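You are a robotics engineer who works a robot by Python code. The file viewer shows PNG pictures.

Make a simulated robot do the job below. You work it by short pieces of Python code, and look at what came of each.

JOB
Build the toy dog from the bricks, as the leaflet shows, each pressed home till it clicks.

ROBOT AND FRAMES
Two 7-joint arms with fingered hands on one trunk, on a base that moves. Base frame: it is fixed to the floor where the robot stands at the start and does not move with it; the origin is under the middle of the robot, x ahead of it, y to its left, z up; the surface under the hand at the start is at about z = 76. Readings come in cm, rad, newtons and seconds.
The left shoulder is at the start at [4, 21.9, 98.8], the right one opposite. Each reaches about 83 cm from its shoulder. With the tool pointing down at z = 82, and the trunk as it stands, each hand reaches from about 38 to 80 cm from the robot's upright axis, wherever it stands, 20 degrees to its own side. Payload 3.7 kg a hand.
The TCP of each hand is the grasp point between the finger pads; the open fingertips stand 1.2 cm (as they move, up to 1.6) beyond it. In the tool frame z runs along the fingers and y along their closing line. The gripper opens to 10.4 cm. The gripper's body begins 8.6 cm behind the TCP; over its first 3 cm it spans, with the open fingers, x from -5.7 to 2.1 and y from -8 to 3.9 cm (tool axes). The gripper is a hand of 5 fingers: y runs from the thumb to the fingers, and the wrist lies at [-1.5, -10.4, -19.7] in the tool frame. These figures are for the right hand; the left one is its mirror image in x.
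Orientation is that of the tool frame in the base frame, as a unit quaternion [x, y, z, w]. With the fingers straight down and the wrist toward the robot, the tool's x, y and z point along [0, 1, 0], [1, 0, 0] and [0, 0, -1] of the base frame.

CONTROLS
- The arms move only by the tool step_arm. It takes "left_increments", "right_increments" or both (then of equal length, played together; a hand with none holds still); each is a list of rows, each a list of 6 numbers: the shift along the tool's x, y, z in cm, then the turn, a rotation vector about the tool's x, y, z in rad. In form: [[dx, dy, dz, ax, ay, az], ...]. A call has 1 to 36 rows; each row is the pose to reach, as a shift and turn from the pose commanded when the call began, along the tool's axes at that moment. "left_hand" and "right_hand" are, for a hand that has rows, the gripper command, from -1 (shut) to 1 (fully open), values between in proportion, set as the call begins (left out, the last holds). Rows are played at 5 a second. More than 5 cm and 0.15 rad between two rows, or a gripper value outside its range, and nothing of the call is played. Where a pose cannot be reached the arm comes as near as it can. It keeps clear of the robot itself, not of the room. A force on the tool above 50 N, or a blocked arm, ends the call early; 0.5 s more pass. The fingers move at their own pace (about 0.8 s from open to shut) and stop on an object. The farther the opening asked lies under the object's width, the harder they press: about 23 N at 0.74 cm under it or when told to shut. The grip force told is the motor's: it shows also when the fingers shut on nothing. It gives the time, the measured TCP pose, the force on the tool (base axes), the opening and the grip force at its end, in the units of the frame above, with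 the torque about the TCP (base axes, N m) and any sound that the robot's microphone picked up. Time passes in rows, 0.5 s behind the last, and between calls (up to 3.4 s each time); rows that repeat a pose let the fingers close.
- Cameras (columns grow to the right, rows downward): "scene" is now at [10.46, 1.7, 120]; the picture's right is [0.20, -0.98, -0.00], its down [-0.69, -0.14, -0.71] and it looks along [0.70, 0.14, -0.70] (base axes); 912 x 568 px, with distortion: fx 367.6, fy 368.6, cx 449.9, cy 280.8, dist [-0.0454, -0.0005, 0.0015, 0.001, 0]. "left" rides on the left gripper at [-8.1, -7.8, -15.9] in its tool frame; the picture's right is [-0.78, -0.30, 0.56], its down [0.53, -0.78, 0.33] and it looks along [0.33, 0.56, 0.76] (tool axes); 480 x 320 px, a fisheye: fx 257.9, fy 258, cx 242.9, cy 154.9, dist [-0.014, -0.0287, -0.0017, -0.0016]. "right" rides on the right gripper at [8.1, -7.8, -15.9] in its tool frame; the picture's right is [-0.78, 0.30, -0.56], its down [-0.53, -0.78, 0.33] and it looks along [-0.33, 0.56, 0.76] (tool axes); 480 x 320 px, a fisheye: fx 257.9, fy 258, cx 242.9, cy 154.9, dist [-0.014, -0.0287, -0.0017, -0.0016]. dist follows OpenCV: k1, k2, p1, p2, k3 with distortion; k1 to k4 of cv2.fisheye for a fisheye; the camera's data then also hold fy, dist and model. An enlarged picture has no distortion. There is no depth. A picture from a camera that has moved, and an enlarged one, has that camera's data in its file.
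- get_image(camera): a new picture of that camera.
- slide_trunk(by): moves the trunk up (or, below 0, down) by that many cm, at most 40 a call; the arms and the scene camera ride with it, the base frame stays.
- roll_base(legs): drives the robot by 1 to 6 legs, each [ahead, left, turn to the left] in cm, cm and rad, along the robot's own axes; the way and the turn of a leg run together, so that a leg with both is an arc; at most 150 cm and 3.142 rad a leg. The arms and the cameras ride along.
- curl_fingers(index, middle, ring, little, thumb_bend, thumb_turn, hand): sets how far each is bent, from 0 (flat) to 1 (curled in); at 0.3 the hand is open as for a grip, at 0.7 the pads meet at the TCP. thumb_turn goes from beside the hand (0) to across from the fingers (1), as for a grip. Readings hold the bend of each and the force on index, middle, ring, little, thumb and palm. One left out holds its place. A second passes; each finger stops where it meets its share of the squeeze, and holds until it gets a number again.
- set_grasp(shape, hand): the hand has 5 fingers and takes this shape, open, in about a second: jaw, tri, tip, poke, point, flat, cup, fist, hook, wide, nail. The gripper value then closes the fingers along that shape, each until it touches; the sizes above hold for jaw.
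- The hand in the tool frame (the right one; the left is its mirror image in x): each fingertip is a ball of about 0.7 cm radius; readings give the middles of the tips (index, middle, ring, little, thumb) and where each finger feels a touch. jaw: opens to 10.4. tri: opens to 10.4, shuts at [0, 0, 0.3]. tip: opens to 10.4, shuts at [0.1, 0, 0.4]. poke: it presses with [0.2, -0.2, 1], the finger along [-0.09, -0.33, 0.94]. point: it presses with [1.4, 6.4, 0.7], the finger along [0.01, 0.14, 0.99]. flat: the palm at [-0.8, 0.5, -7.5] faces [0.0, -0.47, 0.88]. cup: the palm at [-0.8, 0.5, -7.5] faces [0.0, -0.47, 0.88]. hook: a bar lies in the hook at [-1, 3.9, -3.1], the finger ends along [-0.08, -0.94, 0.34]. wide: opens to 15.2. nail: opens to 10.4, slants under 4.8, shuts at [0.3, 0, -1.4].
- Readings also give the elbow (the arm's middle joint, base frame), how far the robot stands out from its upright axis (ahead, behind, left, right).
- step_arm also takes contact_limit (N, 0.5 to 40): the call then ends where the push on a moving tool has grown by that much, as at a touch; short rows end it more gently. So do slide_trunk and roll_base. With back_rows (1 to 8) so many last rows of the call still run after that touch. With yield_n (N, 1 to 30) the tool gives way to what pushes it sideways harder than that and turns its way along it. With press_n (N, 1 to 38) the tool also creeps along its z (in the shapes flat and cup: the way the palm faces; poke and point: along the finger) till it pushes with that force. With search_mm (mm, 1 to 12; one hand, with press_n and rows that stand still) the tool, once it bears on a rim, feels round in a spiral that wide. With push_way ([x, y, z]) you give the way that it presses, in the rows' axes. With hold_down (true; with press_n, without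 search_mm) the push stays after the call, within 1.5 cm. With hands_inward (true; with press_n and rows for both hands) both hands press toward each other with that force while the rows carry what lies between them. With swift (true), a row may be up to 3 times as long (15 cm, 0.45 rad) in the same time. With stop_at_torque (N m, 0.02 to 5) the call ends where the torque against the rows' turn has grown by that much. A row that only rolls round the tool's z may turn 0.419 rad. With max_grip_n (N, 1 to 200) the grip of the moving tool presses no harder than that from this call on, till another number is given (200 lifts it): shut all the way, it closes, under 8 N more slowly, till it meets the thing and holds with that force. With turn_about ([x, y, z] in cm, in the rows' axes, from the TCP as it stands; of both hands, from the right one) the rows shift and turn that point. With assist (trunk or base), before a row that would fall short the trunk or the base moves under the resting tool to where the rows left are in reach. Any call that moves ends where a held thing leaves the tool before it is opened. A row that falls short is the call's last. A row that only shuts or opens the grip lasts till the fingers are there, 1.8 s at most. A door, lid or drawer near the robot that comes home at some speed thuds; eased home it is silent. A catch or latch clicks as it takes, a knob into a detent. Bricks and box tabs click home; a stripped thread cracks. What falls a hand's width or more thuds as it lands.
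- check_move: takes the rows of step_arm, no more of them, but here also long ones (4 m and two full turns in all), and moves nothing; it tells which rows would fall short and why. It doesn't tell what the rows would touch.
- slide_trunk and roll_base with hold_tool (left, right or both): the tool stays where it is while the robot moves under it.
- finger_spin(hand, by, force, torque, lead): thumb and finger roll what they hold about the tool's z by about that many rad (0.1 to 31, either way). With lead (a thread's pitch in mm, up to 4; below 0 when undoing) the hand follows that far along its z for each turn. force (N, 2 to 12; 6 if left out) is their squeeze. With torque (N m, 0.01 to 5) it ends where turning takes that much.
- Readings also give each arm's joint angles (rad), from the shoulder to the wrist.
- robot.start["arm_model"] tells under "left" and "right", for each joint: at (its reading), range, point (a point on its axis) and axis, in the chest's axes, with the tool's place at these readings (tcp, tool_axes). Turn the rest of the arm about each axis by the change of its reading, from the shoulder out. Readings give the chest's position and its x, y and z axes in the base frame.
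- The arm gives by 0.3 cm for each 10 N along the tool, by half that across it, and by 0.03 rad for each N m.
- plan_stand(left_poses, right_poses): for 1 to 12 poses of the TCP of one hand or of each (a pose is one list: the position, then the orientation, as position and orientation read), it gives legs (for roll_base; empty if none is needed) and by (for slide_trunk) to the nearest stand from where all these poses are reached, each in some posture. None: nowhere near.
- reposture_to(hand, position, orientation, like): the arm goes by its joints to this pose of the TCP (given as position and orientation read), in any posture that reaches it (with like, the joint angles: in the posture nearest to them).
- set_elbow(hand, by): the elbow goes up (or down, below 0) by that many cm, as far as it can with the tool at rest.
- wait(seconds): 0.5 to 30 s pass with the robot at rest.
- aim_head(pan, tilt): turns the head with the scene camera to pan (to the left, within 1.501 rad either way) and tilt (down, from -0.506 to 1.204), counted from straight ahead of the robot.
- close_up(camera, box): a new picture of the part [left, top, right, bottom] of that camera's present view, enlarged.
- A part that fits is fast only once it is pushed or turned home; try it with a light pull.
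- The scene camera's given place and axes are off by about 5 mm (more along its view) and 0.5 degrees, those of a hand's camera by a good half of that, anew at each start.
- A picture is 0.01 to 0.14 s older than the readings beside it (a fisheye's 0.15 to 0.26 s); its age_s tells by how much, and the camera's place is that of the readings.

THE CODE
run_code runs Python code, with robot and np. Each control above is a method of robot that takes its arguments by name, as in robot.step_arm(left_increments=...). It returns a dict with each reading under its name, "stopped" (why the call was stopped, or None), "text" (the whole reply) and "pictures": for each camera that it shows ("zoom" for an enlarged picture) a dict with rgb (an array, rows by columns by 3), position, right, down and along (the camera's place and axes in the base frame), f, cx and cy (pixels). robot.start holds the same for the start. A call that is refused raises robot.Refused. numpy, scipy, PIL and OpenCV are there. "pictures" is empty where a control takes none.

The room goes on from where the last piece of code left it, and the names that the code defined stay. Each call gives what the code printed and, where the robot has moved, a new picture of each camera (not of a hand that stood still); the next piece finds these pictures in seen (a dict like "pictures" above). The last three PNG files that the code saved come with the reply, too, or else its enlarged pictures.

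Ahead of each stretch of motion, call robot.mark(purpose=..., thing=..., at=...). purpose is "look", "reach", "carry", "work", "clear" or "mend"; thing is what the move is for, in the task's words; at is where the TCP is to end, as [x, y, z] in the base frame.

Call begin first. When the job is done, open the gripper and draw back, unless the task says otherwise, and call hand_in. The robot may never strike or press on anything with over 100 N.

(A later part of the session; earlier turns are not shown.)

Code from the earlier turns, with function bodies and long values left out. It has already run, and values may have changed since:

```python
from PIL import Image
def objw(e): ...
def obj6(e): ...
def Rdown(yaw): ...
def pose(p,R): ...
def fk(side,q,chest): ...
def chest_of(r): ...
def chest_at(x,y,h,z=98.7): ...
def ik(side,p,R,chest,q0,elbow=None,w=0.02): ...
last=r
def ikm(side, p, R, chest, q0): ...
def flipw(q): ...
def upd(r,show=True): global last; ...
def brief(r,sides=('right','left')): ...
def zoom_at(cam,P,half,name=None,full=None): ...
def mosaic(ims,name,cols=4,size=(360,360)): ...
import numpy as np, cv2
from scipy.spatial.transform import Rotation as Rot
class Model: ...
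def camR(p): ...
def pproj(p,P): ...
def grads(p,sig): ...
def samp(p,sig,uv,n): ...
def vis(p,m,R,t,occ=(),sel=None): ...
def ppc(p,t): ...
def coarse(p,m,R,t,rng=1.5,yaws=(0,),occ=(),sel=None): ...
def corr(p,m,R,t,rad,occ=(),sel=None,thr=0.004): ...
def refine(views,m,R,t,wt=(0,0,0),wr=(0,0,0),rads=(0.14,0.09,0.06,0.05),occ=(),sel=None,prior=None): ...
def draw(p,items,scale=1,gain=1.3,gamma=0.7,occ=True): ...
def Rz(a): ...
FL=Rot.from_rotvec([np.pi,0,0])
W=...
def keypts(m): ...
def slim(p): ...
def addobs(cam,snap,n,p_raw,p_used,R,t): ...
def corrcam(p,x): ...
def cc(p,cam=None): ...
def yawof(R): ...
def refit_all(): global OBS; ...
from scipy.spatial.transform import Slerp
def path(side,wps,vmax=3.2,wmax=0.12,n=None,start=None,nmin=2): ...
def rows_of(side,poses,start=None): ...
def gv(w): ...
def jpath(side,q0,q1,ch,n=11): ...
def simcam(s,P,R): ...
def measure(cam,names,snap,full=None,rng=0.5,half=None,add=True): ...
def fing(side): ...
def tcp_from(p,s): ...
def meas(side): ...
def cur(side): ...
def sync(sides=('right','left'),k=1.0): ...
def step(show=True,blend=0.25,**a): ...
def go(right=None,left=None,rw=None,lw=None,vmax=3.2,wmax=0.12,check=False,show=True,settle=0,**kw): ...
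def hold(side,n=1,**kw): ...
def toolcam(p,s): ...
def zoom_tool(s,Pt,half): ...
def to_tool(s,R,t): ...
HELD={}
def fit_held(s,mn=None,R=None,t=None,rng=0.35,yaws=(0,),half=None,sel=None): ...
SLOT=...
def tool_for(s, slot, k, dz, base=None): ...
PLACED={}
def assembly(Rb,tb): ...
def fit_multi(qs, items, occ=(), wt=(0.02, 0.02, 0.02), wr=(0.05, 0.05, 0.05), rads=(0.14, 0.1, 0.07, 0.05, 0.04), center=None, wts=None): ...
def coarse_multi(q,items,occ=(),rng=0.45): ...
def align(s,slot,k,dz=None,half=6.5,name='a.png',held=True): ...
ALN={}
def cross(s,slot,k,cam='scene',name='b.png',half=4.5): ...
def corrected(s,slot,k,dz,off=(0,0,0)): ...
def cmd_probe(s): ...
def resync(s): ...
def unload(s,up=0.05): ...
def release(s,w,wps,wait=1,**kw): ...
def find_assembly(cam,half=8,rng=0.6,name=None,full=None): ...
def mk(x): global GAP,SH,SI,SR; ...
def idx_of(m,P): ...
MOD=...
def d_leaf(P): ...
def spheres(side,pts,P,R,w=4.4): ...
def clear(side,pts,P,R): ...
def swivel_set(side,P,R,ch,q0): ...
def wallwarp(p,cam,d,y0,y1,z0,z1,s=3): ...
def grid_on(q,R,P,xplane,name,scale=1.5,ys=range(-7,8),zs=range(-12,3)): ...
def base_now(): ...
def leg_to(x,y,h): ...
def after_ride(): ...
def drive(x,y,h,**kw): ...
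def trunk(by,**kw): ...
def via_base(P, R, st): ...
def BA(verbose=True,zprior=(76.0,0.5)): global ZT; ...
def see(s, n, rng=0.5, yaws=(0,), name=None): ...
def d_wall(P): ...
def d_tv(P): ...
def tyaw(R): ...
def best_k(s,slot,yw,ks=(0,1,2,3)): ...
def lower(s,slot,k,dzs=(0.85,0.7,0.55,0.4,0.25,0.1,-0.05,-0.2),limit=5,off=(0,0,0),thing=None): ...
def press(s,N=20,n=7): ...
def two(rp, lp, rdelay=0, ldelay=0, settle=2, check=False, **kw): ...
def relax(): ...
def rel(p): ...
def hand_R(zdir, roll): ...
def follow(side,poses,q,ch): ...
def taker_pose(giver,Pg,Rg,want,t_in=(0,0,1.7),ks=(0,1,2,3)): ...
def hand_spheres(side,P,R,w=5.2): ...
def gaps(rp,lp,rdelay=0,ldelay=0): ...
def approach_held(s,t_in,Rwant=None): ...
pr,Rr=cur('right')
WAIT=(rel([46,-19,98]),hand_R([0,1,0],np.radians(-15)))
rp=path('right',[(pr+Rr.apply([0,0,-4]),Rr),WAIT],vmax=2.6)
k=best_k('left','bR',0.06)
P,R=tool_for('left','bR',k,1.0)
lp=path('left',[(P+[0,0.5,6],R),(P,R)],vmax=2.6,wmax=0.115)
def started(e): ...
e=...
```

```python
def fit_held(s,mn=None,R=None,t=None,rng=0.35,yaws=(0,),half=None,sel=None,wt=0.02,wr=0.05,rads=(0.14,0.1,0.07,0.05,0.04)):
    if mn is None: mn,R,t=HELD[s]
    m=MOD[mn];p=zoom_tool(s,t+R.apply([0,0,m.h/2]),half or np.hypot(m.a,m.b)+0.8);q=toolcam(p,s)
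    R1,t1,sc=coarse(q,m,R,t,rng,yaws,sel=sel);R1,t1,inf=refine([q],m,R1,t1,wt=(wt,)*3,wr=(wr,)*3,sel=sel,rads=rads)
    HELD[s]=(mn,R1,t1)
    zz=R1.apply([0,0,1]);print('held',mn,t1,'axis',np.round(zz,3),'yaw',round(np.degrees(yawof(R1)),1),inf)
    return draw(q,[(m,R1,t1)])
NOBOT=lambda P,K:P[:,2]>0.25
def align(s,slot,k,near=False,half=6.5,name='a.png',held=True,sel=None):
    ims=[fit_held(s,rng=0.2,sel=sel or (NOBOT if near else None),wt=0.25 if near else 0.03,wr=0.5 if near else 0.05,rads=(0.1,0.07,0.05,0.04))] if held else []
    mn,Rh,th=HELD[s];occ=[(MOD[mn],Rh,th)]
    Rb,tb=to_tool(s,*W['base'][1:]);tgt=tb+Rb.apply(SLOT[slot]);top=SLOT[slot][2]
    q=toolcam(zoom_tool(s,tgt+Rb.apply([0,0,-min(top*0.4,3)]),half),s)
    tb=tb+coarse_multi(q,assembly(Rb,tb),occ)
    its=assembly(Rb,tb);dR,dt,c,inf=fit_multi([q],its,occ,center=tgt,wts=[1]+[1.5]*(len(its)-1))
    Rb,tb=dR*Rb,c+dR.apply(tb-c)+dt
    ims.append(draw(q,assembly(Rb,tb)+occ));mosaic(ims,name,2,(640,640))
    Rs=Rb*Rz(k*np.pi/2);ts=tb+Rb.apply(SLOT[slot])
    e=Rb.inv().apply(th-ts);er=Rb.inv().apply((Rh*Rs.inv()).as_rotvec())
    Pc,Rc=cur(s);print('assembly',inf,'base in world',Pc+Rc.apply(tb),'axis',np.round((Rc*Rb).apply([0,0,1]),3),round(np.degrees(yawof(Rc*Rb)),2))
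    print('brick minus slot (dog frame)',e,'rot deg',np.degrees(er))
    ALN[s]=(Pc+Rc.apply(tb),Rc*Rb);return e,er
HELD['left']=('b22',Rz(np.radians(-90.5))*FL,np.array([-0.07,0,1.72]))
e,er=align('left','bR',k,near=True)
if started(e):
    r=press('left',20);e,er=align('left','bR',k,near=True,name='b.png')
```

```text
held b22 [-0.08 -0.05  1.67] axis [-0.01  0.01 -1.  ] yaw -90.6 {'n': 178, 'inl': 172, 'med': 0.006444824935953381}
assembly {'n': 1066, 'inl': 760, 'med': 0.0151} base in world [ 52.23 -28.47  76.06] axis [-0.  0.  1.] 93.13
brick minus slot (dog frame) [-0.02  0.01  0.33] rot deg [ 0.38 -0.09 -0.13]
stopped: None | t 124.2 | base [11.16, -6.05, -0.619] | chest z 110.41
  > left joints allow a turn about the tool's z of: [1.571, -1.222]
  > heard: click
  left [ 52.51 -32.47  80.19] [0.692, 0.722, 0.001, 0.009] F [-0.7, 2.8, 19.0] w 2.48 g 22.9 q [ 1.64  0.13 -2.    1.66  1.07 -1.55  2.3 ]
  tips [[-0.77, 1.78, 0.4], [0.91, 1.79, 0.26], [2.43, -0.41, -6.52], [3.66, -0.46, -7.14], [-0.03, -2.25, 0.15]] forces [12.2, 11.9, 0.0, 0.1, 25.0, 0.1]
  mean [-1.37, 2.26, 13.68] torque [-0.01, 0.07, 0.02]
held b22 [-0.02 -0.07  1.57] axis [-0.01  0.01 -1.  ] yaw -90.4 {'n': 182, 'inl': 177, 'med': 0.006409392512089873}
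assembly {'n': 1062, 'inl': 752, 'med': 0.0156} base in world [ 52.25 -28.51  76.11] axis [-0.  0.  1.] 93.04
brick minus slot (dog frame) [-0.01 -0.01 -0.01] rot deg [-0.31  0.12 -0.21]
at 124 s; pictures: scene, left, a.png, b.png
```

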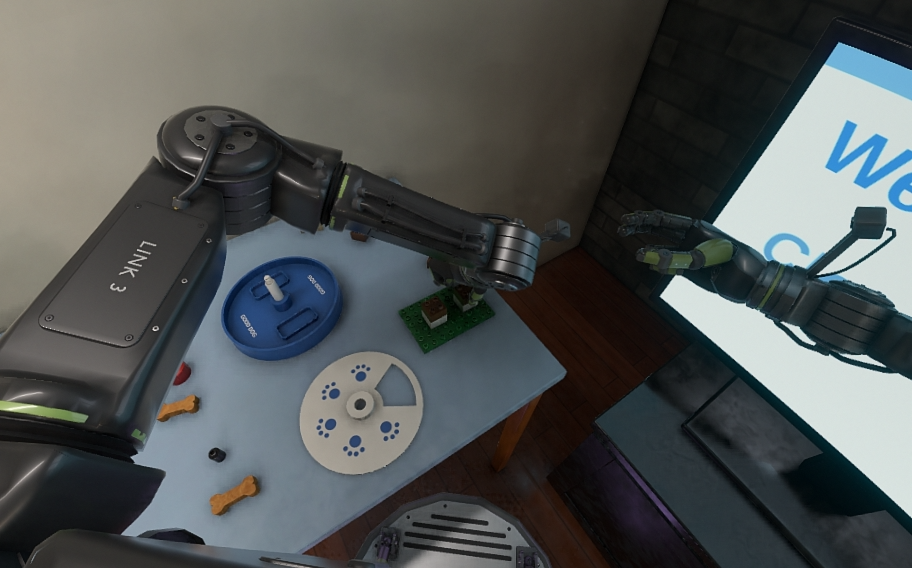

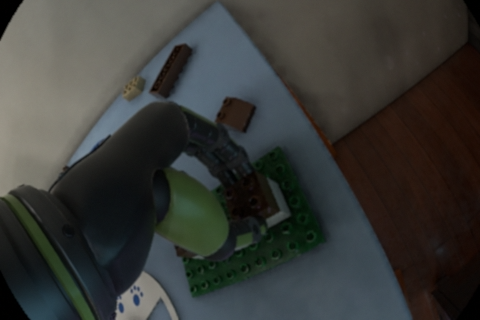

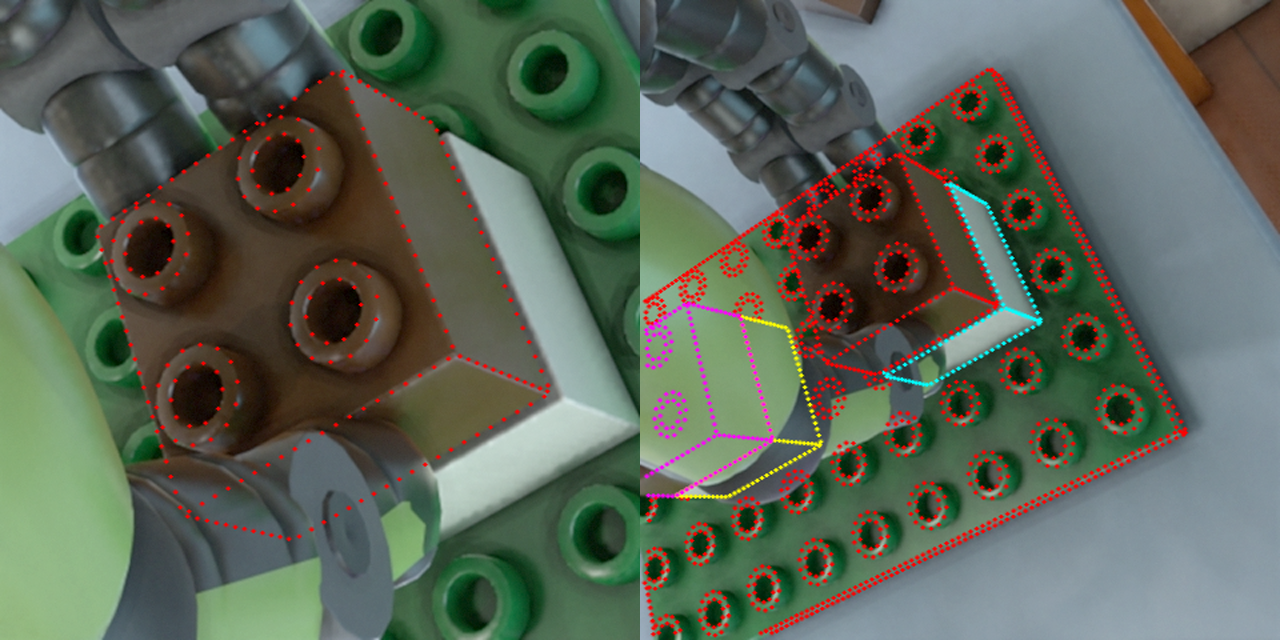

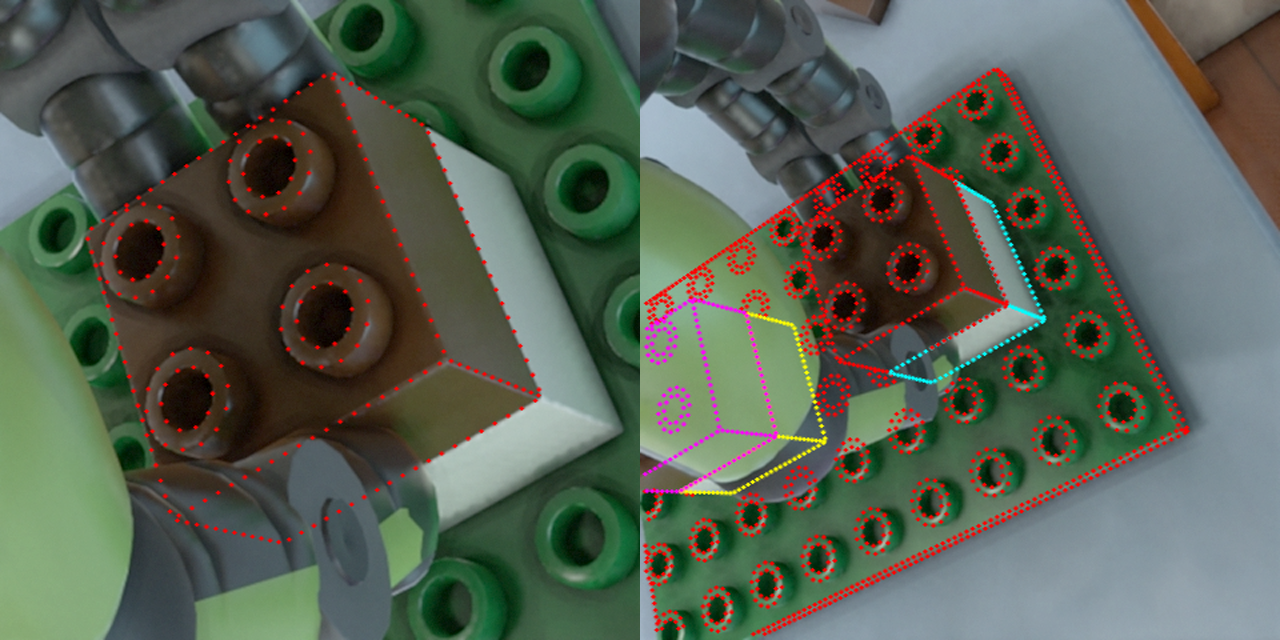

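```python
def done(s,slot,mn,k,thing,up=0.08):
    PLACED[slot]=(mn,k);tb,Rb=ALN[s];W['base']=('base',Rz(yawof(Rb)),tb)
    robot.mark(purpose='clear',thing=thing,at=(meas(s)[0]+[0,0,4]).tolist());unload(s,up);HELD.pop(s)
done('left','bR','b22',k,'second brown 2x2 brick')
Rw,tw=W['br26'][1:];Rg=Rdown(yawof(Rw)+np.pi/2);Pg=tw+Rw.apply([-3.2,0,0])+[0,0,-0.3]
pc,Rc=cur('left');wp=[(pc+[0,0,4],Rc),(np.array([68,-25.5,87]),Rdown(0.55)),(Pg+[0,0,5],Rg)]
go(left=wp,check=True);go(left=wp+[(Pg,Rg)],check=True)
```

```text
stopped: None | t 124.9 | base [11.16, -6.06, -0.619] | chest z 110.36
  > left joints allow a turn about the tool's z of: [1.571, -1.222]
  left [ 52.55 -32.44  80.18] [0.694, 0.72, 0.001, 0.005] F [-0.5, 0.6, 1.2] w 2.44 g 22.8 q [ 1.64  0.13 -2.    1.67  1.08 -1.55  2.29]
12 rows; ['every row is in reach']
14 rows; ['every row is in reach']
at 125 s; pictures: scene
```

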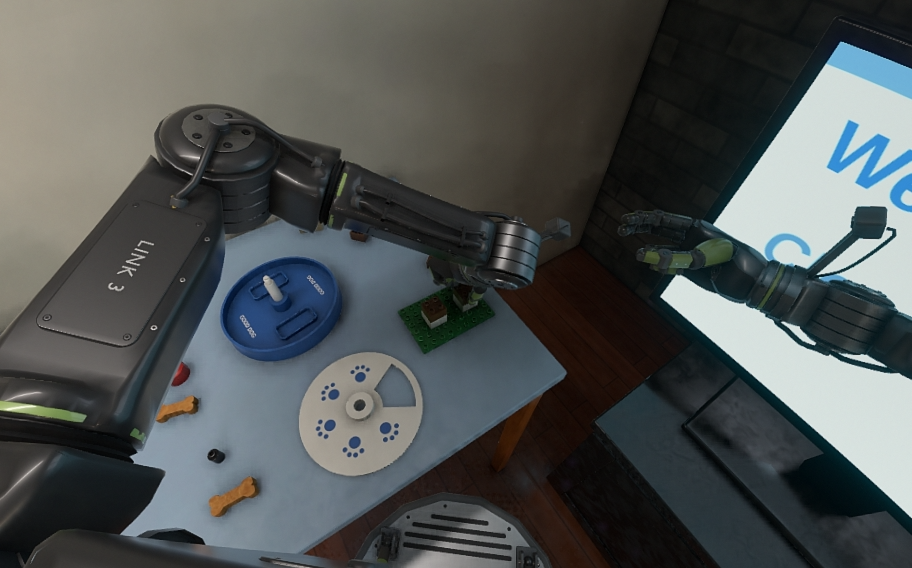

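```python
def leave(s,w,wps,wait=1,settle=2,**kw):
    rows=[[0]*6]*wait+rows_of(s,path(s,wps,**kw))
    return step(**{s+'_increments':rows+[rows[-1]]*settle,s+'_hand':gv(w)})
robot.mark(purpose='reach',thing='brown 2x6 brick',at=Pg.tolist())
leave('left',5.2,wp,vmax=2.8);print(last['left_elbow'])
GL=see('left','br26',name='a.png')
```

```text
stopped: None | t 129.3 | base [11.16, -6.05, -0.619] | chest z 110.32
  > left joints allow a turn about the tool's z of: [2.618, -0.349]
  left [ 78.17 -22.58  82.93] [0.391, 0.921, 0.002, -0.004] F [0.7, 0.0, -0.3] w 5.18 g 0.1 q [ 1.59  0.27 -1.97  0.86  1.25 -1.56  2.02]
[56.2, -3.21, 110.23]
see br26 [ 80.03 -24.23  78.4 ] d [-0.1   0.35 -0.02] -45.3 {'n': 552, 'inl': 528, 'med': 0.008720926343095063}
at 129 s; pictures: scene, left, a.png
```

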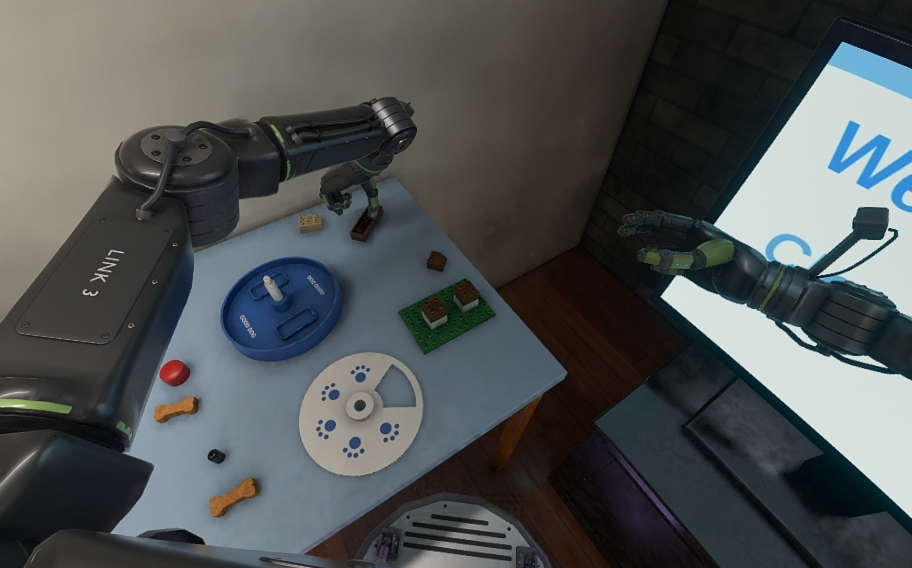

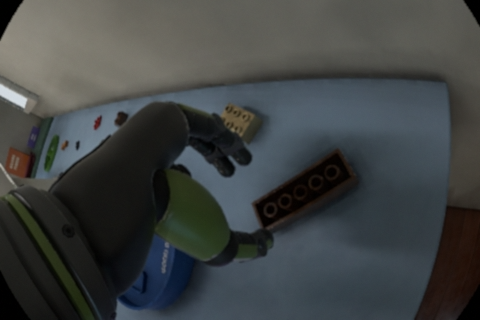

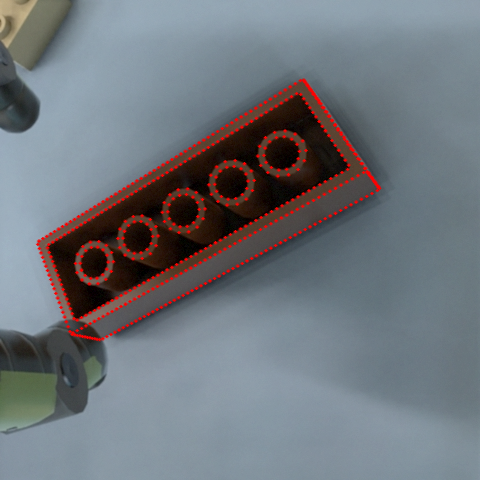

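```python
Rw,tw=GL;Rg=Rdown(yawof(Rw)+np.pi/2);Pg=tw+Rw.apply([-3.2,0,0])+[0,0,-0.35]
r=go(left=[(Pg+[0,0,2.5],Rg),(Pg,Rg)],vmax=1.4,contact_limit=4,settle=1)
Rh,th=to_tool('left',Rw,tw);fit_held('left','b26',Rh,th,rng=0.5);th=HELD['left'][2]
if not r['stopped'] and abs(th[0]+3.2)<0.3 and abs(th[1])<0.45:
    hold('left',1,left_hand=-1);fing('left');Image.fromarray(fit_held('left')).save('a.png')
```

```text
stopped: None | t 132.0 | base [11.16, -6.05, -0.619] | chest z 110.37
  > left joints allow a turn about the tool's z of: [1.571, -0.175]
  left [ 77.57 -21.88  78.13] [0.387, 0.922, 0.002, -0.003] F [0.1, -0.4, 0.2] w 5.18 g 0.2 q [ 1.51  0.26 -2.    0.82  1.24 -1.49  2.06]
held b26 [-3.32  0.06 -0.16] axis [-0.   -0.01  1.  ] yaw 180.0 {'n': 530, 'inl': 491, 'med': 0.008289490863250325}
stopped: None | t 133.9 | base [11.16, -6.05, -0.619] | chest z 110.37
  > left joints allow a turn about the tool's z of: [1.571, -0.175]
  left [ 77.56 -21.89  78.13] [0.387, 0.922, 0.002, -0.003] F [-0.1, 0.5, 0.5] w 2.37 g 22.7 q [ 1.51  0.25 -2.    0.82  1.24 -1.49  2.06]
  tips [[-0.85, 1.76, 0.33], [0.76, 1.79, 0.51], [2.43, -0.75, -6.08], [3.59, -0.84, -6.75], [-0.04, -2.18, 0.31]] forces [10.3, 10.9, 0.0, 0.0, 21.1, 0.1]
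held b26 [-3.35  0.02 -0.3 ] axis [ 0. -0.  1.] yaw 180.0 {'n': 521, 'inl': 453, 'med': 0.009051836003023552}
at 134 s; pictures: scene, left, a.png
```

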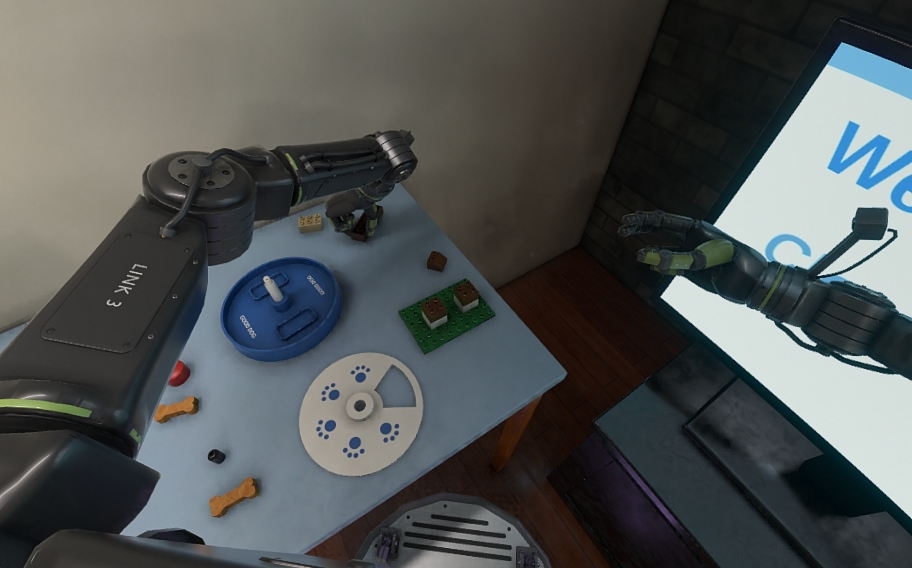

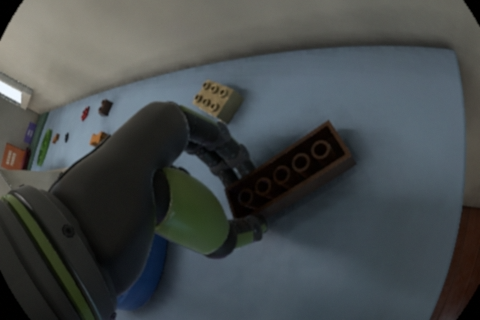

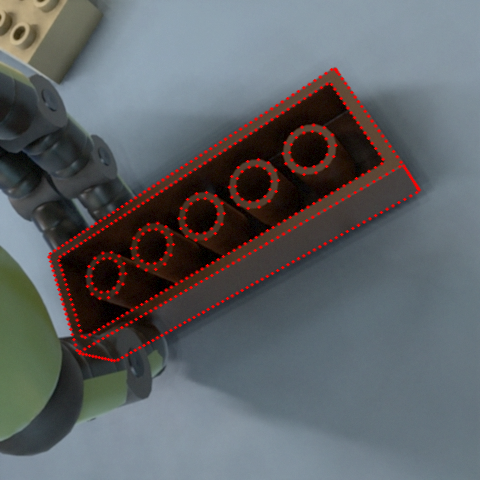

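```python
Hl=rel([47,1,95]);Rl_=hand_R([0,-1,0],np.radians(-15))
Pr,Rr=taker_pose('left',Hl,Rl_,hand_R([0,1,0],np.radians(-15)),t_in=(-0.3,0,1.7));print(Pr,Hl)
pc,Rc=cur('left')
lp=path('left',[(pc+[0,0,4],Rc),(np.array([66,-24,91]),Slerp([0,1],Rot.concatenate([Rc,Rl_]))(0.45)),(Hl,Rl_)],wmax=0.115)
rp=path('right',[(Pr+Rr.apply([0,0,-5.5]),Rr)],vmax=1.6)
rd=len(lp)-len(rp);print(gaps(rp,lp,rd,0));two(rp,lp,rdelay=rd,check=True)
print(follow('left',lp,np.array(last['left_joint angles']),chest_of(last)))
print(robot.check_move(right_increments=rows_of('right',rp+path('right',[(Pr,Rr)],start=rp[-1])))['text'])
```

```text
[ 49.99 -34.21  98.52] [ 50.02 -32.51  95.  ]
[29.4 29.9 31.  31.8 32.5 33.1 33.7 32.8 31.2 29.  25.9 22.8 19.7 16.3 12.7  9.1  5.6  2.9  1.7]
21 rows; ['every row is in reach']
(array([ 0.91,  0.92, -1.27,  2.05,  0.28, -0.18,  2.63]), {'margin': np.float64(0.37), 'err': np.float64(0.0), 'tv': np.float64(58.2), 'dq': np.float64(0.18), 'elbow': array([55., 19., 98.])})
every row is in reach
right fingertips at the last pose, as now bent (base frame): [[53.0, -36.0, 98.4], [52.7, -35.8, 96.7], [45.5, -38.0, 96.2], [44.8, -38.2, 95.1], [47.1, -31.9, 99.4]]
at 134 s; pictures: scene
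```

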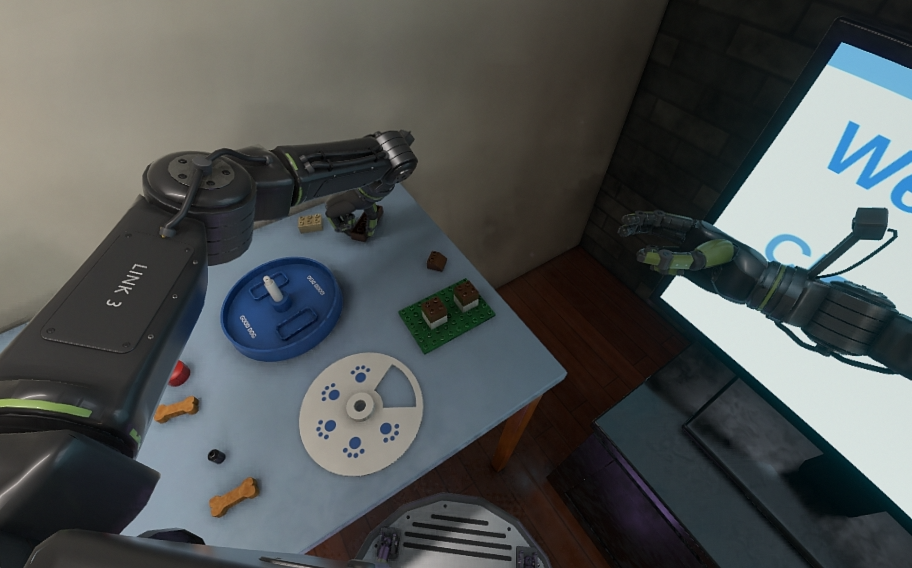

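```python
def obst(side,poses):
    q=np.array(last[side+'_joint angles']);ch=chest_of(last);out=dict(spindle=99,leaf=99,wall=99,tv=99,table=99,dog=99)
    Rb,tb=W['base'][1:];top=max([SLOT[s][2]+2.4 for s in PLACED])
    for P,R in poses:
        q,e,pts=ik(side,P,R,ch,q,w=0.05);S=spheres(side,pts,P,R);c,r=S[:,:3],S[:,3]
        sp=np.c_[np.full(len(c),67.3),np.full(len(c),-3.5),np.clip(c[:,2],76,85)]
        l=Rb.inv().apply(c-tb);dg=np.linalg.norm(l-np.clip(l,[-5.6,-1.6,0],[5.6,1.6,top]),axis=1)
        for n,d in(('spindle',np.linalg.norm(c-sp,axis=1)-1),('leaf',d_leaf(c)),('wall',d_wall(c)),('tv',d_tv(c)),('table',np.where((c[:,0]>25)&(c[:,1]>-45),c[:,2]-76,99)),('dog',dg)): out[n]=round(float(min(out[n],(d-r).min())),1)
    return out
o=obst('left',lp);print(o,obst('right',rp))
if o['spindle']>3:
    robot.mark(purpose='carry',thing='brown 2x6 brick, passed to the right hand to turn it over',at=Hl.tolist())
    r=two(rp,lp,rdelay=rd,settle=3);print(last['right_elbow'],d_tv(last['right_elbow'])-7,last['left_elbow']);fing('left')
    im1=fit_held('left');mn,Rh,th=HELD['left'];Pc,Rc=cur('left')
    Rt,tt=to_tool('right',Rc*Rh,Pc+Rc.apply(th));print(tt);im2=fit_held('right',mn,Rt,tt,rng=0.7);mosaic([im1,im2],'a.png',2,(480,480))
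```

```text
{'spindle': 12.2, 'leaf': 8.7, 'wall': 10.5, 'tv': 36.9, 'table': 6.3, 'dog': 8.0} {'spindle': 44.1, 'leaf': 71.9, 'wall': 45.0, 'tv': 6.9, 'table': 19.4, 'dog': 16.8}
stopped: None | t 139.3 | base [11.16, -6.05, -0.619] | chest z 110.6
  > left joints allow a turn about the tool's z of: [6.283, -0.524]
  > right joints allow a turn about the tool's z of: [0.175, -2.793]
  right [ 46.66 -38.68  98.35] [0.666, 0.241, 0.579, -0.404] F [-0.3, 0.8, -0.3] w 5.67 g 0.0 q [ 1.1   1.07 -1.38  2.06 -2.43  0.07 -0.81]
  left [ 49.98 -32.63  95.11] [-0.581, -0.406, 0.664, -0.237] F [-0.4, 1.0, 0.4] w 2.23 g 23.5 q [ 0.91  0.91 -1.26  2.05  0.32 -0.2   2.59]
[-1.34, -57.55, 103.4] [6.04] [54.83, 18.49, 98.25]
  tips [[-0.86, 1.95, 0.4], [1.03, 1.83, 0.42], [2.45, -0.32, -6.63], [3.71, -0.48, -7.0], [-0.04, -2.18, 0.31]] forces [10.8, 10.9, 0.0, 0.1, 21.6, 0.0]
held b26 [-3.38  0.02 -0.31] axis [-0.   -0.01  1.  ] yaw 179.7 {'n': 509, 'inl': 420, 'med': 0.010439144919684638}
[-0.18  0.02  7.19]
held b26 [-0.09  0.23  6.83] axis [-0.01 -0.01 -1.  ] yaw 0.9 {'n': 505, 'inl': 446, 'med': 0.007159848436275111}
at 139 s; pictures: scene, right, left, a.png
```

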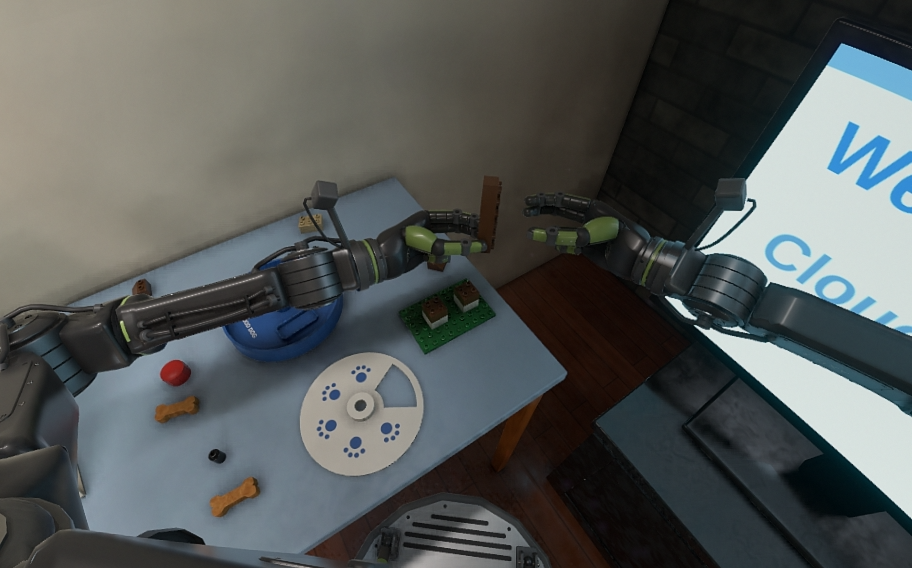

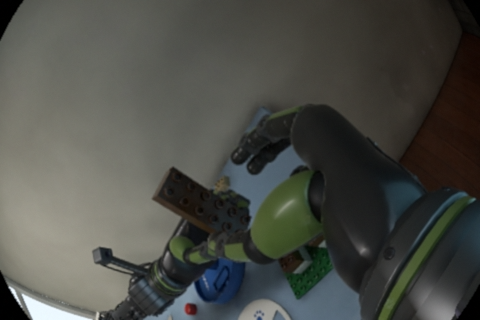

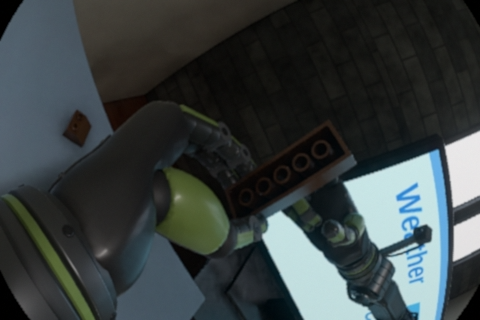

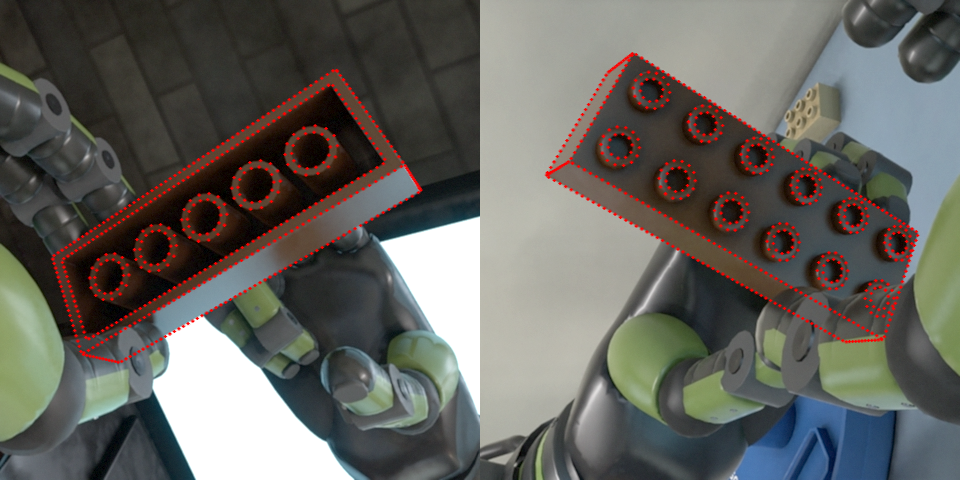

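```python
tin=np.array([-0.3,0,1.7]);P,R,Rq=approach_held('right',tin)
wp=[(P+R.apply([0,0,-2.2]),R),(P,R)]
robot.mark(purpose='reach',thing='brown 2x6 brick, in the left hand',at=P.tolist())
r=go(right=wp,vmax=1.4,contact_limit=4,settle=1);fing('right')
im=fit_held('right','b26',Rq,tin,rng=0.5);th=HELD['right'][2]
if not r['stopped'] and -0.65<th[0]<-0.05 and abs(th[1])<0.4 and abs(th[2]-1.7)<0.25:
    hold('right',1,right_hand=-1);fing('right');print(last.get('right_touch'));fing('left');im=fit_held('right')
Image.fromarray(im).save('a.png')
```

```text
stopped: None | t 141.8 | base [11.16, -6.05, -0.619] | chest z 110.6
  > right joints allow a turn about the tool's z of: [5.76, -2.793]
  right [ 49.79 -34.67  98.46] [0.667, 0.231, 0.582, -0.403] F [-0.2, -0.1, 0.1] w 5.67 g 0.0 q [ 0.93  0.89 -1.17  2.07 -2.55  0.29 -0.77]
  tips [[0.84, 3.57, 0.36], [-0.82, 3.6, 0.39], [-2.5, -0.79, -5.56], [-3.73, -0.81, -6.19], [0.02, -3.71, 0.33]] forces [0.0, 0.0, 0.0, 0.0, 0.1, 0.0]
held b26 [-0.36 -0.1   1.95] axis [ 0.01  0.01 -1.  ] yaw -1.4 {'n': 389, 'inl': 343, 'med': 0.006510900038780197}
stopped: None | t 143.2 | base [11.16, -6.05, -0.619] | chest z 110.6
  > right joints allow a turn about the tool's z of: [5.76, -2.793]
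  right [ 49.78 -34.67  98.46] [0.667, 0.231, 0.582, -0.403] F [-0.6, 0.3, 0.2] w 2.43 g 22.9 q [ 0.93  0.89 -1.17  2.07 -2.55  0.29 -0.77]
  tips [[1.01, 1.74, 0.44], [-0.9, 1.78, 0.38], [-2.46, -0.69, -5.81], [-3.59, -0.86, -6.42], [0.05, -2.37, 0.34]] forces [7.6, 8.1, 0.1, 0.0, 15.6, 0.0]
[[0.84, 1.21, 0.34], [-0.88, 1.32, 0.37], None, None, [0.03, -1.89, 0.32]]
  tips [[-0.99, 1.8, 0.39], [1.03, 1.83, 0.42], [2.45, -0.32, -6.63], [3.71, -0.48, -7.0], [0.08, -2.28, 0.35]] forces [11.3, 11.3, 0.0, 0.0, 22.7, 0.0]
held b26 [-0.4  -0.22  1.88] axis [ 0.01  0.01 -1.  ] yaw -2.4 {'n': 373, 'inl': 317, 'med': 0.00788536368115612}
at 143 s; pictures: scene, right, a.png
```

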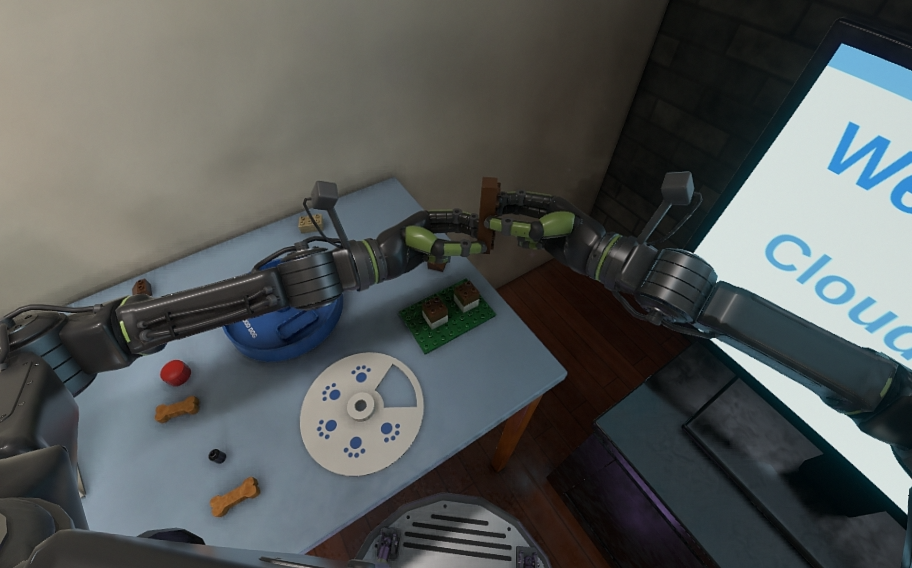

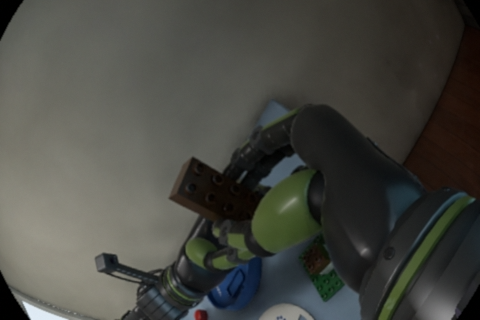

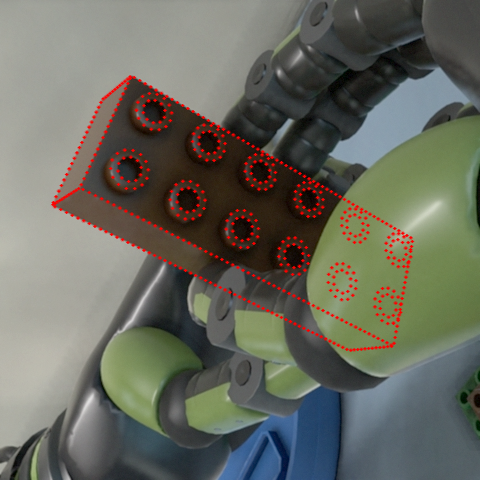

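```python
Rb,tb,_=find_assembly('scene');W['base']=('base',Rb,tb)
k=best_k('right','body',0.06,(0,2));P,R=tool_for('right','body',k,1.1);print(k,P,np.degrees(tyaw(R)))
pr,Rr=cur('right');pc,Rc=cur('left')
rp=path('right',[(P+[0,0,6],R),(P,R)],vmax=2.4,wmax=0.115)
Rw,tw=W['slopeA'][1:];Rg=Rdown(yawof(Rw)-np.pi/2);PgA=tw+[0,0,6.5]+Rg.apply([0,-2,0])
lp=path('left',[(pc+Rc.apply([0,0,-4.5]),Rc),(np.array([66,-6,95]),Slerp([0,1],Rot.concatenate([Rc,Rg]))(0.55)),(PgA+[-3,-3,6],Rg),(PgA,Rg)],vmax=3.6,wmax=0.125)
print(len(rp),len(lp),gaps(rp,lp,5,2));two(rp,lp,rdelay=5,ldelay=2,check=True);print(obst('left',lp),obst('right',rp))
```

```text
scene base [ 52.13 -28.57  76.18] 92.68 {'n': 1993, 'inl': 1775, 'med': 0.0093}
0 [ 52.37 -28.99  83.62] 0.2671756158867856
20 20 [-0.7 -0.7 -0.4  1.9  5.1  8.2 11.  13.9 16.8 19.8 22.9 26.1 29.5 33.  36.3 37.4 37.8 37.9 37.8 38.8 39.5 39.6 39.4 39.2 39.2]
27 rows; ['every row is in reach']
{'spindle': 7.9, 'leaf': 3.7, 'wall': 2.5, 'tv': 38.5, 'table': 9.0, 'dog': 8.2} {'spindle': 24.8, 'leaf': 52.5, 'wall': 35.8, 'tv': 6.3, 'table': 10.0, 'dog': 5.4}
at 143 s; pictures: scene, 338_zoom.png
```

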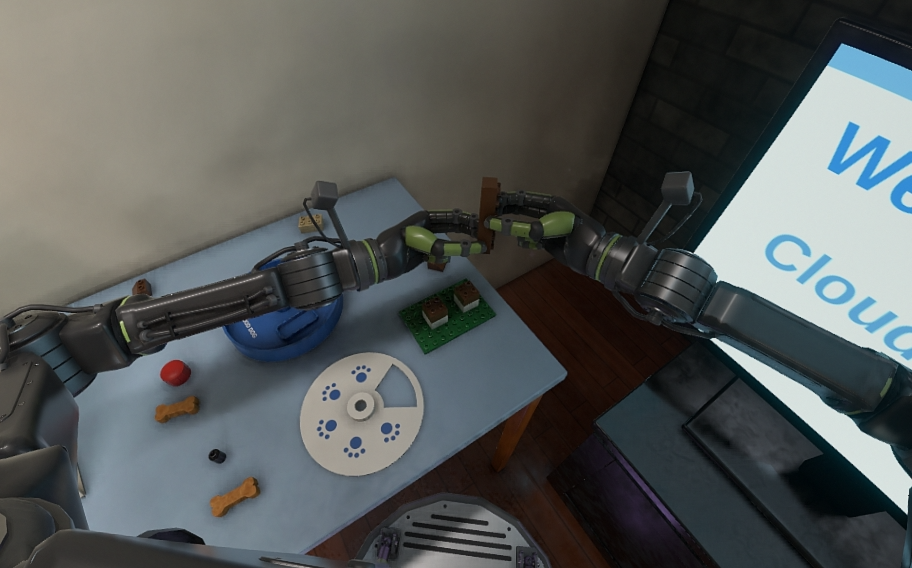

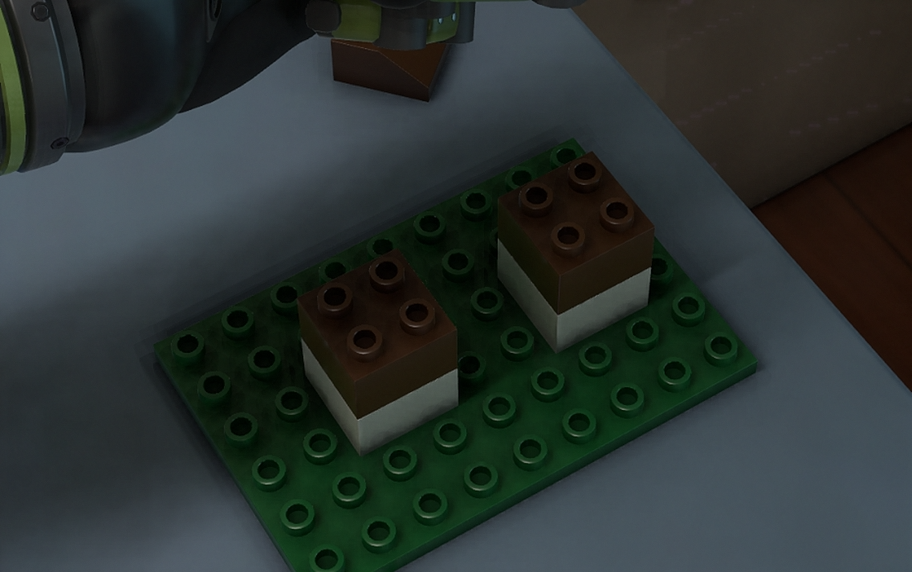

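```python
lp=path('left',[(pc+Rc.apply([0,0,-4.5]),Rc),(np.array([64,-10,95]),Slerp([0,1],Rot.concatenate([Rc,Rg]))(0.6)),(np.array([74,6,93]),Rg)],vmax=3.4,wmax=0.125)
print(obst('left',lp))
robot.mark(purpose='carry',thing='brown 2x6 brick',at=P.tolist())
HELD.pop('left')
r=two(rp,lp,rdelay=5,ldelay=2,left_hand=gv(5.4),settle=3);print(last['right_elbow'],d_tv(last['right_elbow'])-7,last['left_elbow']);fing('right')
e,er=align('right','body',k,half=7.5)
```

```text
{'spindle': 9.4, 'leaf': 7.1, 'wall': 12.3, 'tv': 38.4, 'table': 12.9, 'dog': 8.2}
stopped: None | t 150.6 | base [11.16, -6.05, -0.619] | chest z 110.51
  > left joints allow a turn about the tool's z of: [3.665, -2.269]
  > right joints allow a turn about the tool's z of: [2.793, -0.349]
  right [ 52.34 -28.97  83.58] [0.707, 0.707, 0.006, -0.002] F [-0.7, -0.7, 0.0] w 2.13 g 23.2 q [ 1.78  0.26 -2.05  1.82 -2.17  0.78 -1.84]
  left [74.1   5.92 93.2 ] [0.688, 0.726, 0.0, -0.002] F [-0.1, 0.4, 0.3] w 5.38 g 0.1 q [ 2.12  1.48 -2.07  2.    1.03 -1.36  1.23]
[23.35, -49.48, 116.32] [12.36] [48.8, 32.27, 112.09]
  tips [[1.01, 1.74, 0.44], [-0.8, 1.79, 0.35], [-2.53, -0.34, -6.53], [-3.7, -0.43, -7.13], [0.05, -2.29, 0.29]] forces [11.3, 11.5, 0.0, 0.1, 22.8, 0.0]
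held b26 [-0.37 -0.16  1.81] axis [-0.01  0.01 -1.  ] yaw -1.7 {'n': 369, 'inl': 305, 'med': 0.007175107117317554}
assembly {'n': 1227, 'inl': 914, 'med': 0.0135} base in world [ 52.17 -28.71  76.15] axis [ 0.01 -0.    1.  ] 92.85
brick minus slot (dog frame) [0.18 0.04 1.2 ] rot deg [-0.16 -1.07 -0.96]
at 151 s; pictures: scene, right, left, a.png
```

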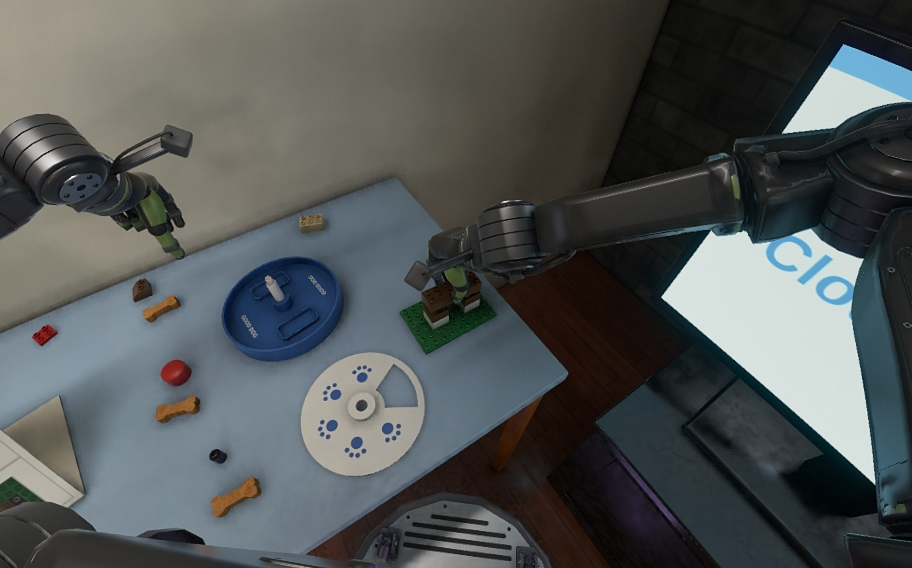

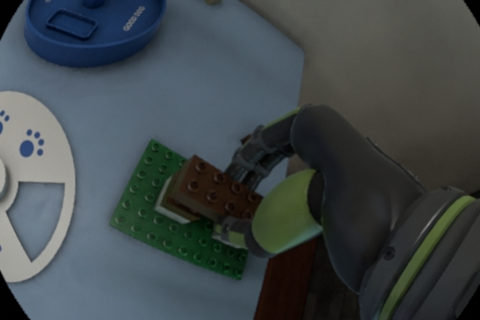

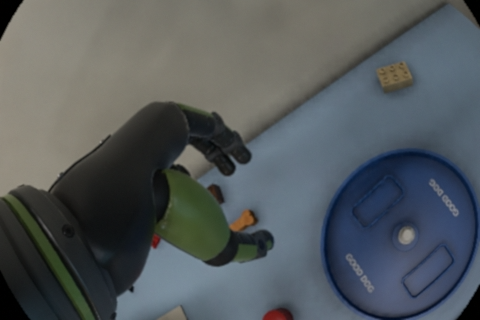

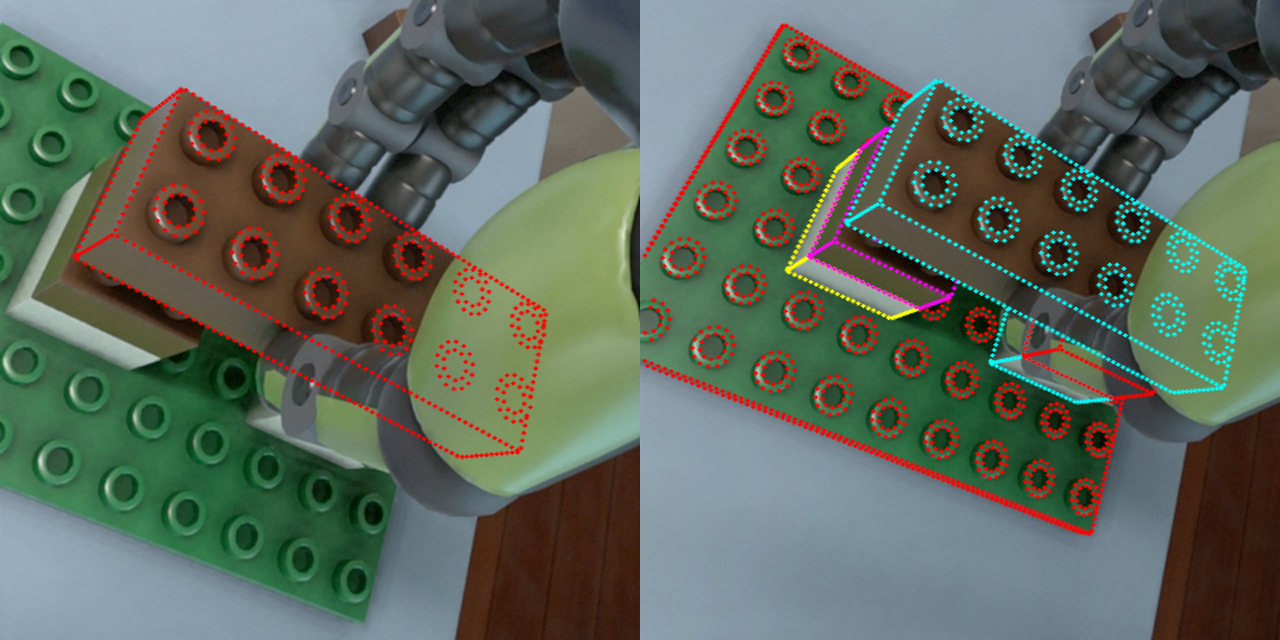

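```python
P,R=corrected('right','body',k,0.7,off=(0.2*e[0],0.2*e[1],0))
go(right=[(P,R)],settle=2)
e,er=align('right','body',k,half=7.5)
if np.hypot(e[0],e[1])<0.15:
    lower('right','body',k,dzs=(0.55,0.4,0.25,0.1,-0.05,-0.2),off=(0.25*e[0],0.25*e[1],0),thing='brown 2x6 brick')
    e,er=align('right','body',k,near=True,half=7.5)
```

```text
stopped: None | t 151.4 | base [11.16, -6.05, -0.619] | chest z 110.51
  > right joints allow a turn about the tool's z of: [2.618, -0.349]
  right [ 52.28 -29.03  83.11] [0.701, 0.714, -0.003, 0.004] F [-0.2, 0.1, -0.4] w 2.13 g 23.0 q [ 1.78  0.25 -2.06  1.82 -2.18  0.78 -1.85]
held b26 [-0.37 -0.16  1.81] axis [-0.01  0.01 -1.  ] yaw -1.6 {'n': 364, 'inl': 303, 'med': 0.007055973916298711}
assembly {'n': 1256, 'inl': 959, 'med': 0.0133} base in world [ 52.23 -28.54  76.16] axis [ 0.01 -0.    1.  ] 92.87
brick minus slot (dog frame) [-0.1   0.08  0.7 ] rot deg [ 0.29  0.18 -0.08]
stopped: stopped in row 6 (right hand): the force on the tool changed by as much as was asked; the commanded pose now lies on the row's line, as far along as the tool got | t 153.1 | base [11.16, -6.05, -0.619] | chest z 110.51
  > right joints allow a turn about the tool's z of: [2.793, -0.349]
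  > stopped in row 6 (right hand): the force on the tool changed by as much as was asked; the commanded pose now lies on the row's line, as far along as the tool got
  right [ 52.32 -29.06  82.73] [0.698, 0.716, 0.002, 0.003] F [1.4, -1.0, 1.1] w 2.13 g 22.9 q [ 1.77  0.26 -2.07  1.81 -2.19  0.76 -1.86]
  tips [[1.01, 1.74, 0.44], [-0.87, 1.74, 0.42], [-2.53, -0.34, -6.53], [-3.7, -0.43, -7.13], [0.05, -2.29, 0.29]] forces [11.3, 12.1, 0.0, 0.0, 23.3, 0.0]
  torque [-0.02, 0.02, -0.02]
held b26 [-0.39 -0.16  1.8 ] axis [ 0.    0.01 -1.  ] yaw -1.5 {'n': 302, 'inl': 244, 'med': 0.008155236867578627}
assembly {'n': 1249, 'inl': 933, 'med': 0.0126} base in world [ 52.15 -28.62  76.15] axis [ 0. -0.  1.] 92.92
brick minus slot (dog frame) [-0.01  0.    0.31] rot deg [0.06 0.26 0.01]
at 153 s; pictures: scene, right, a.png
```

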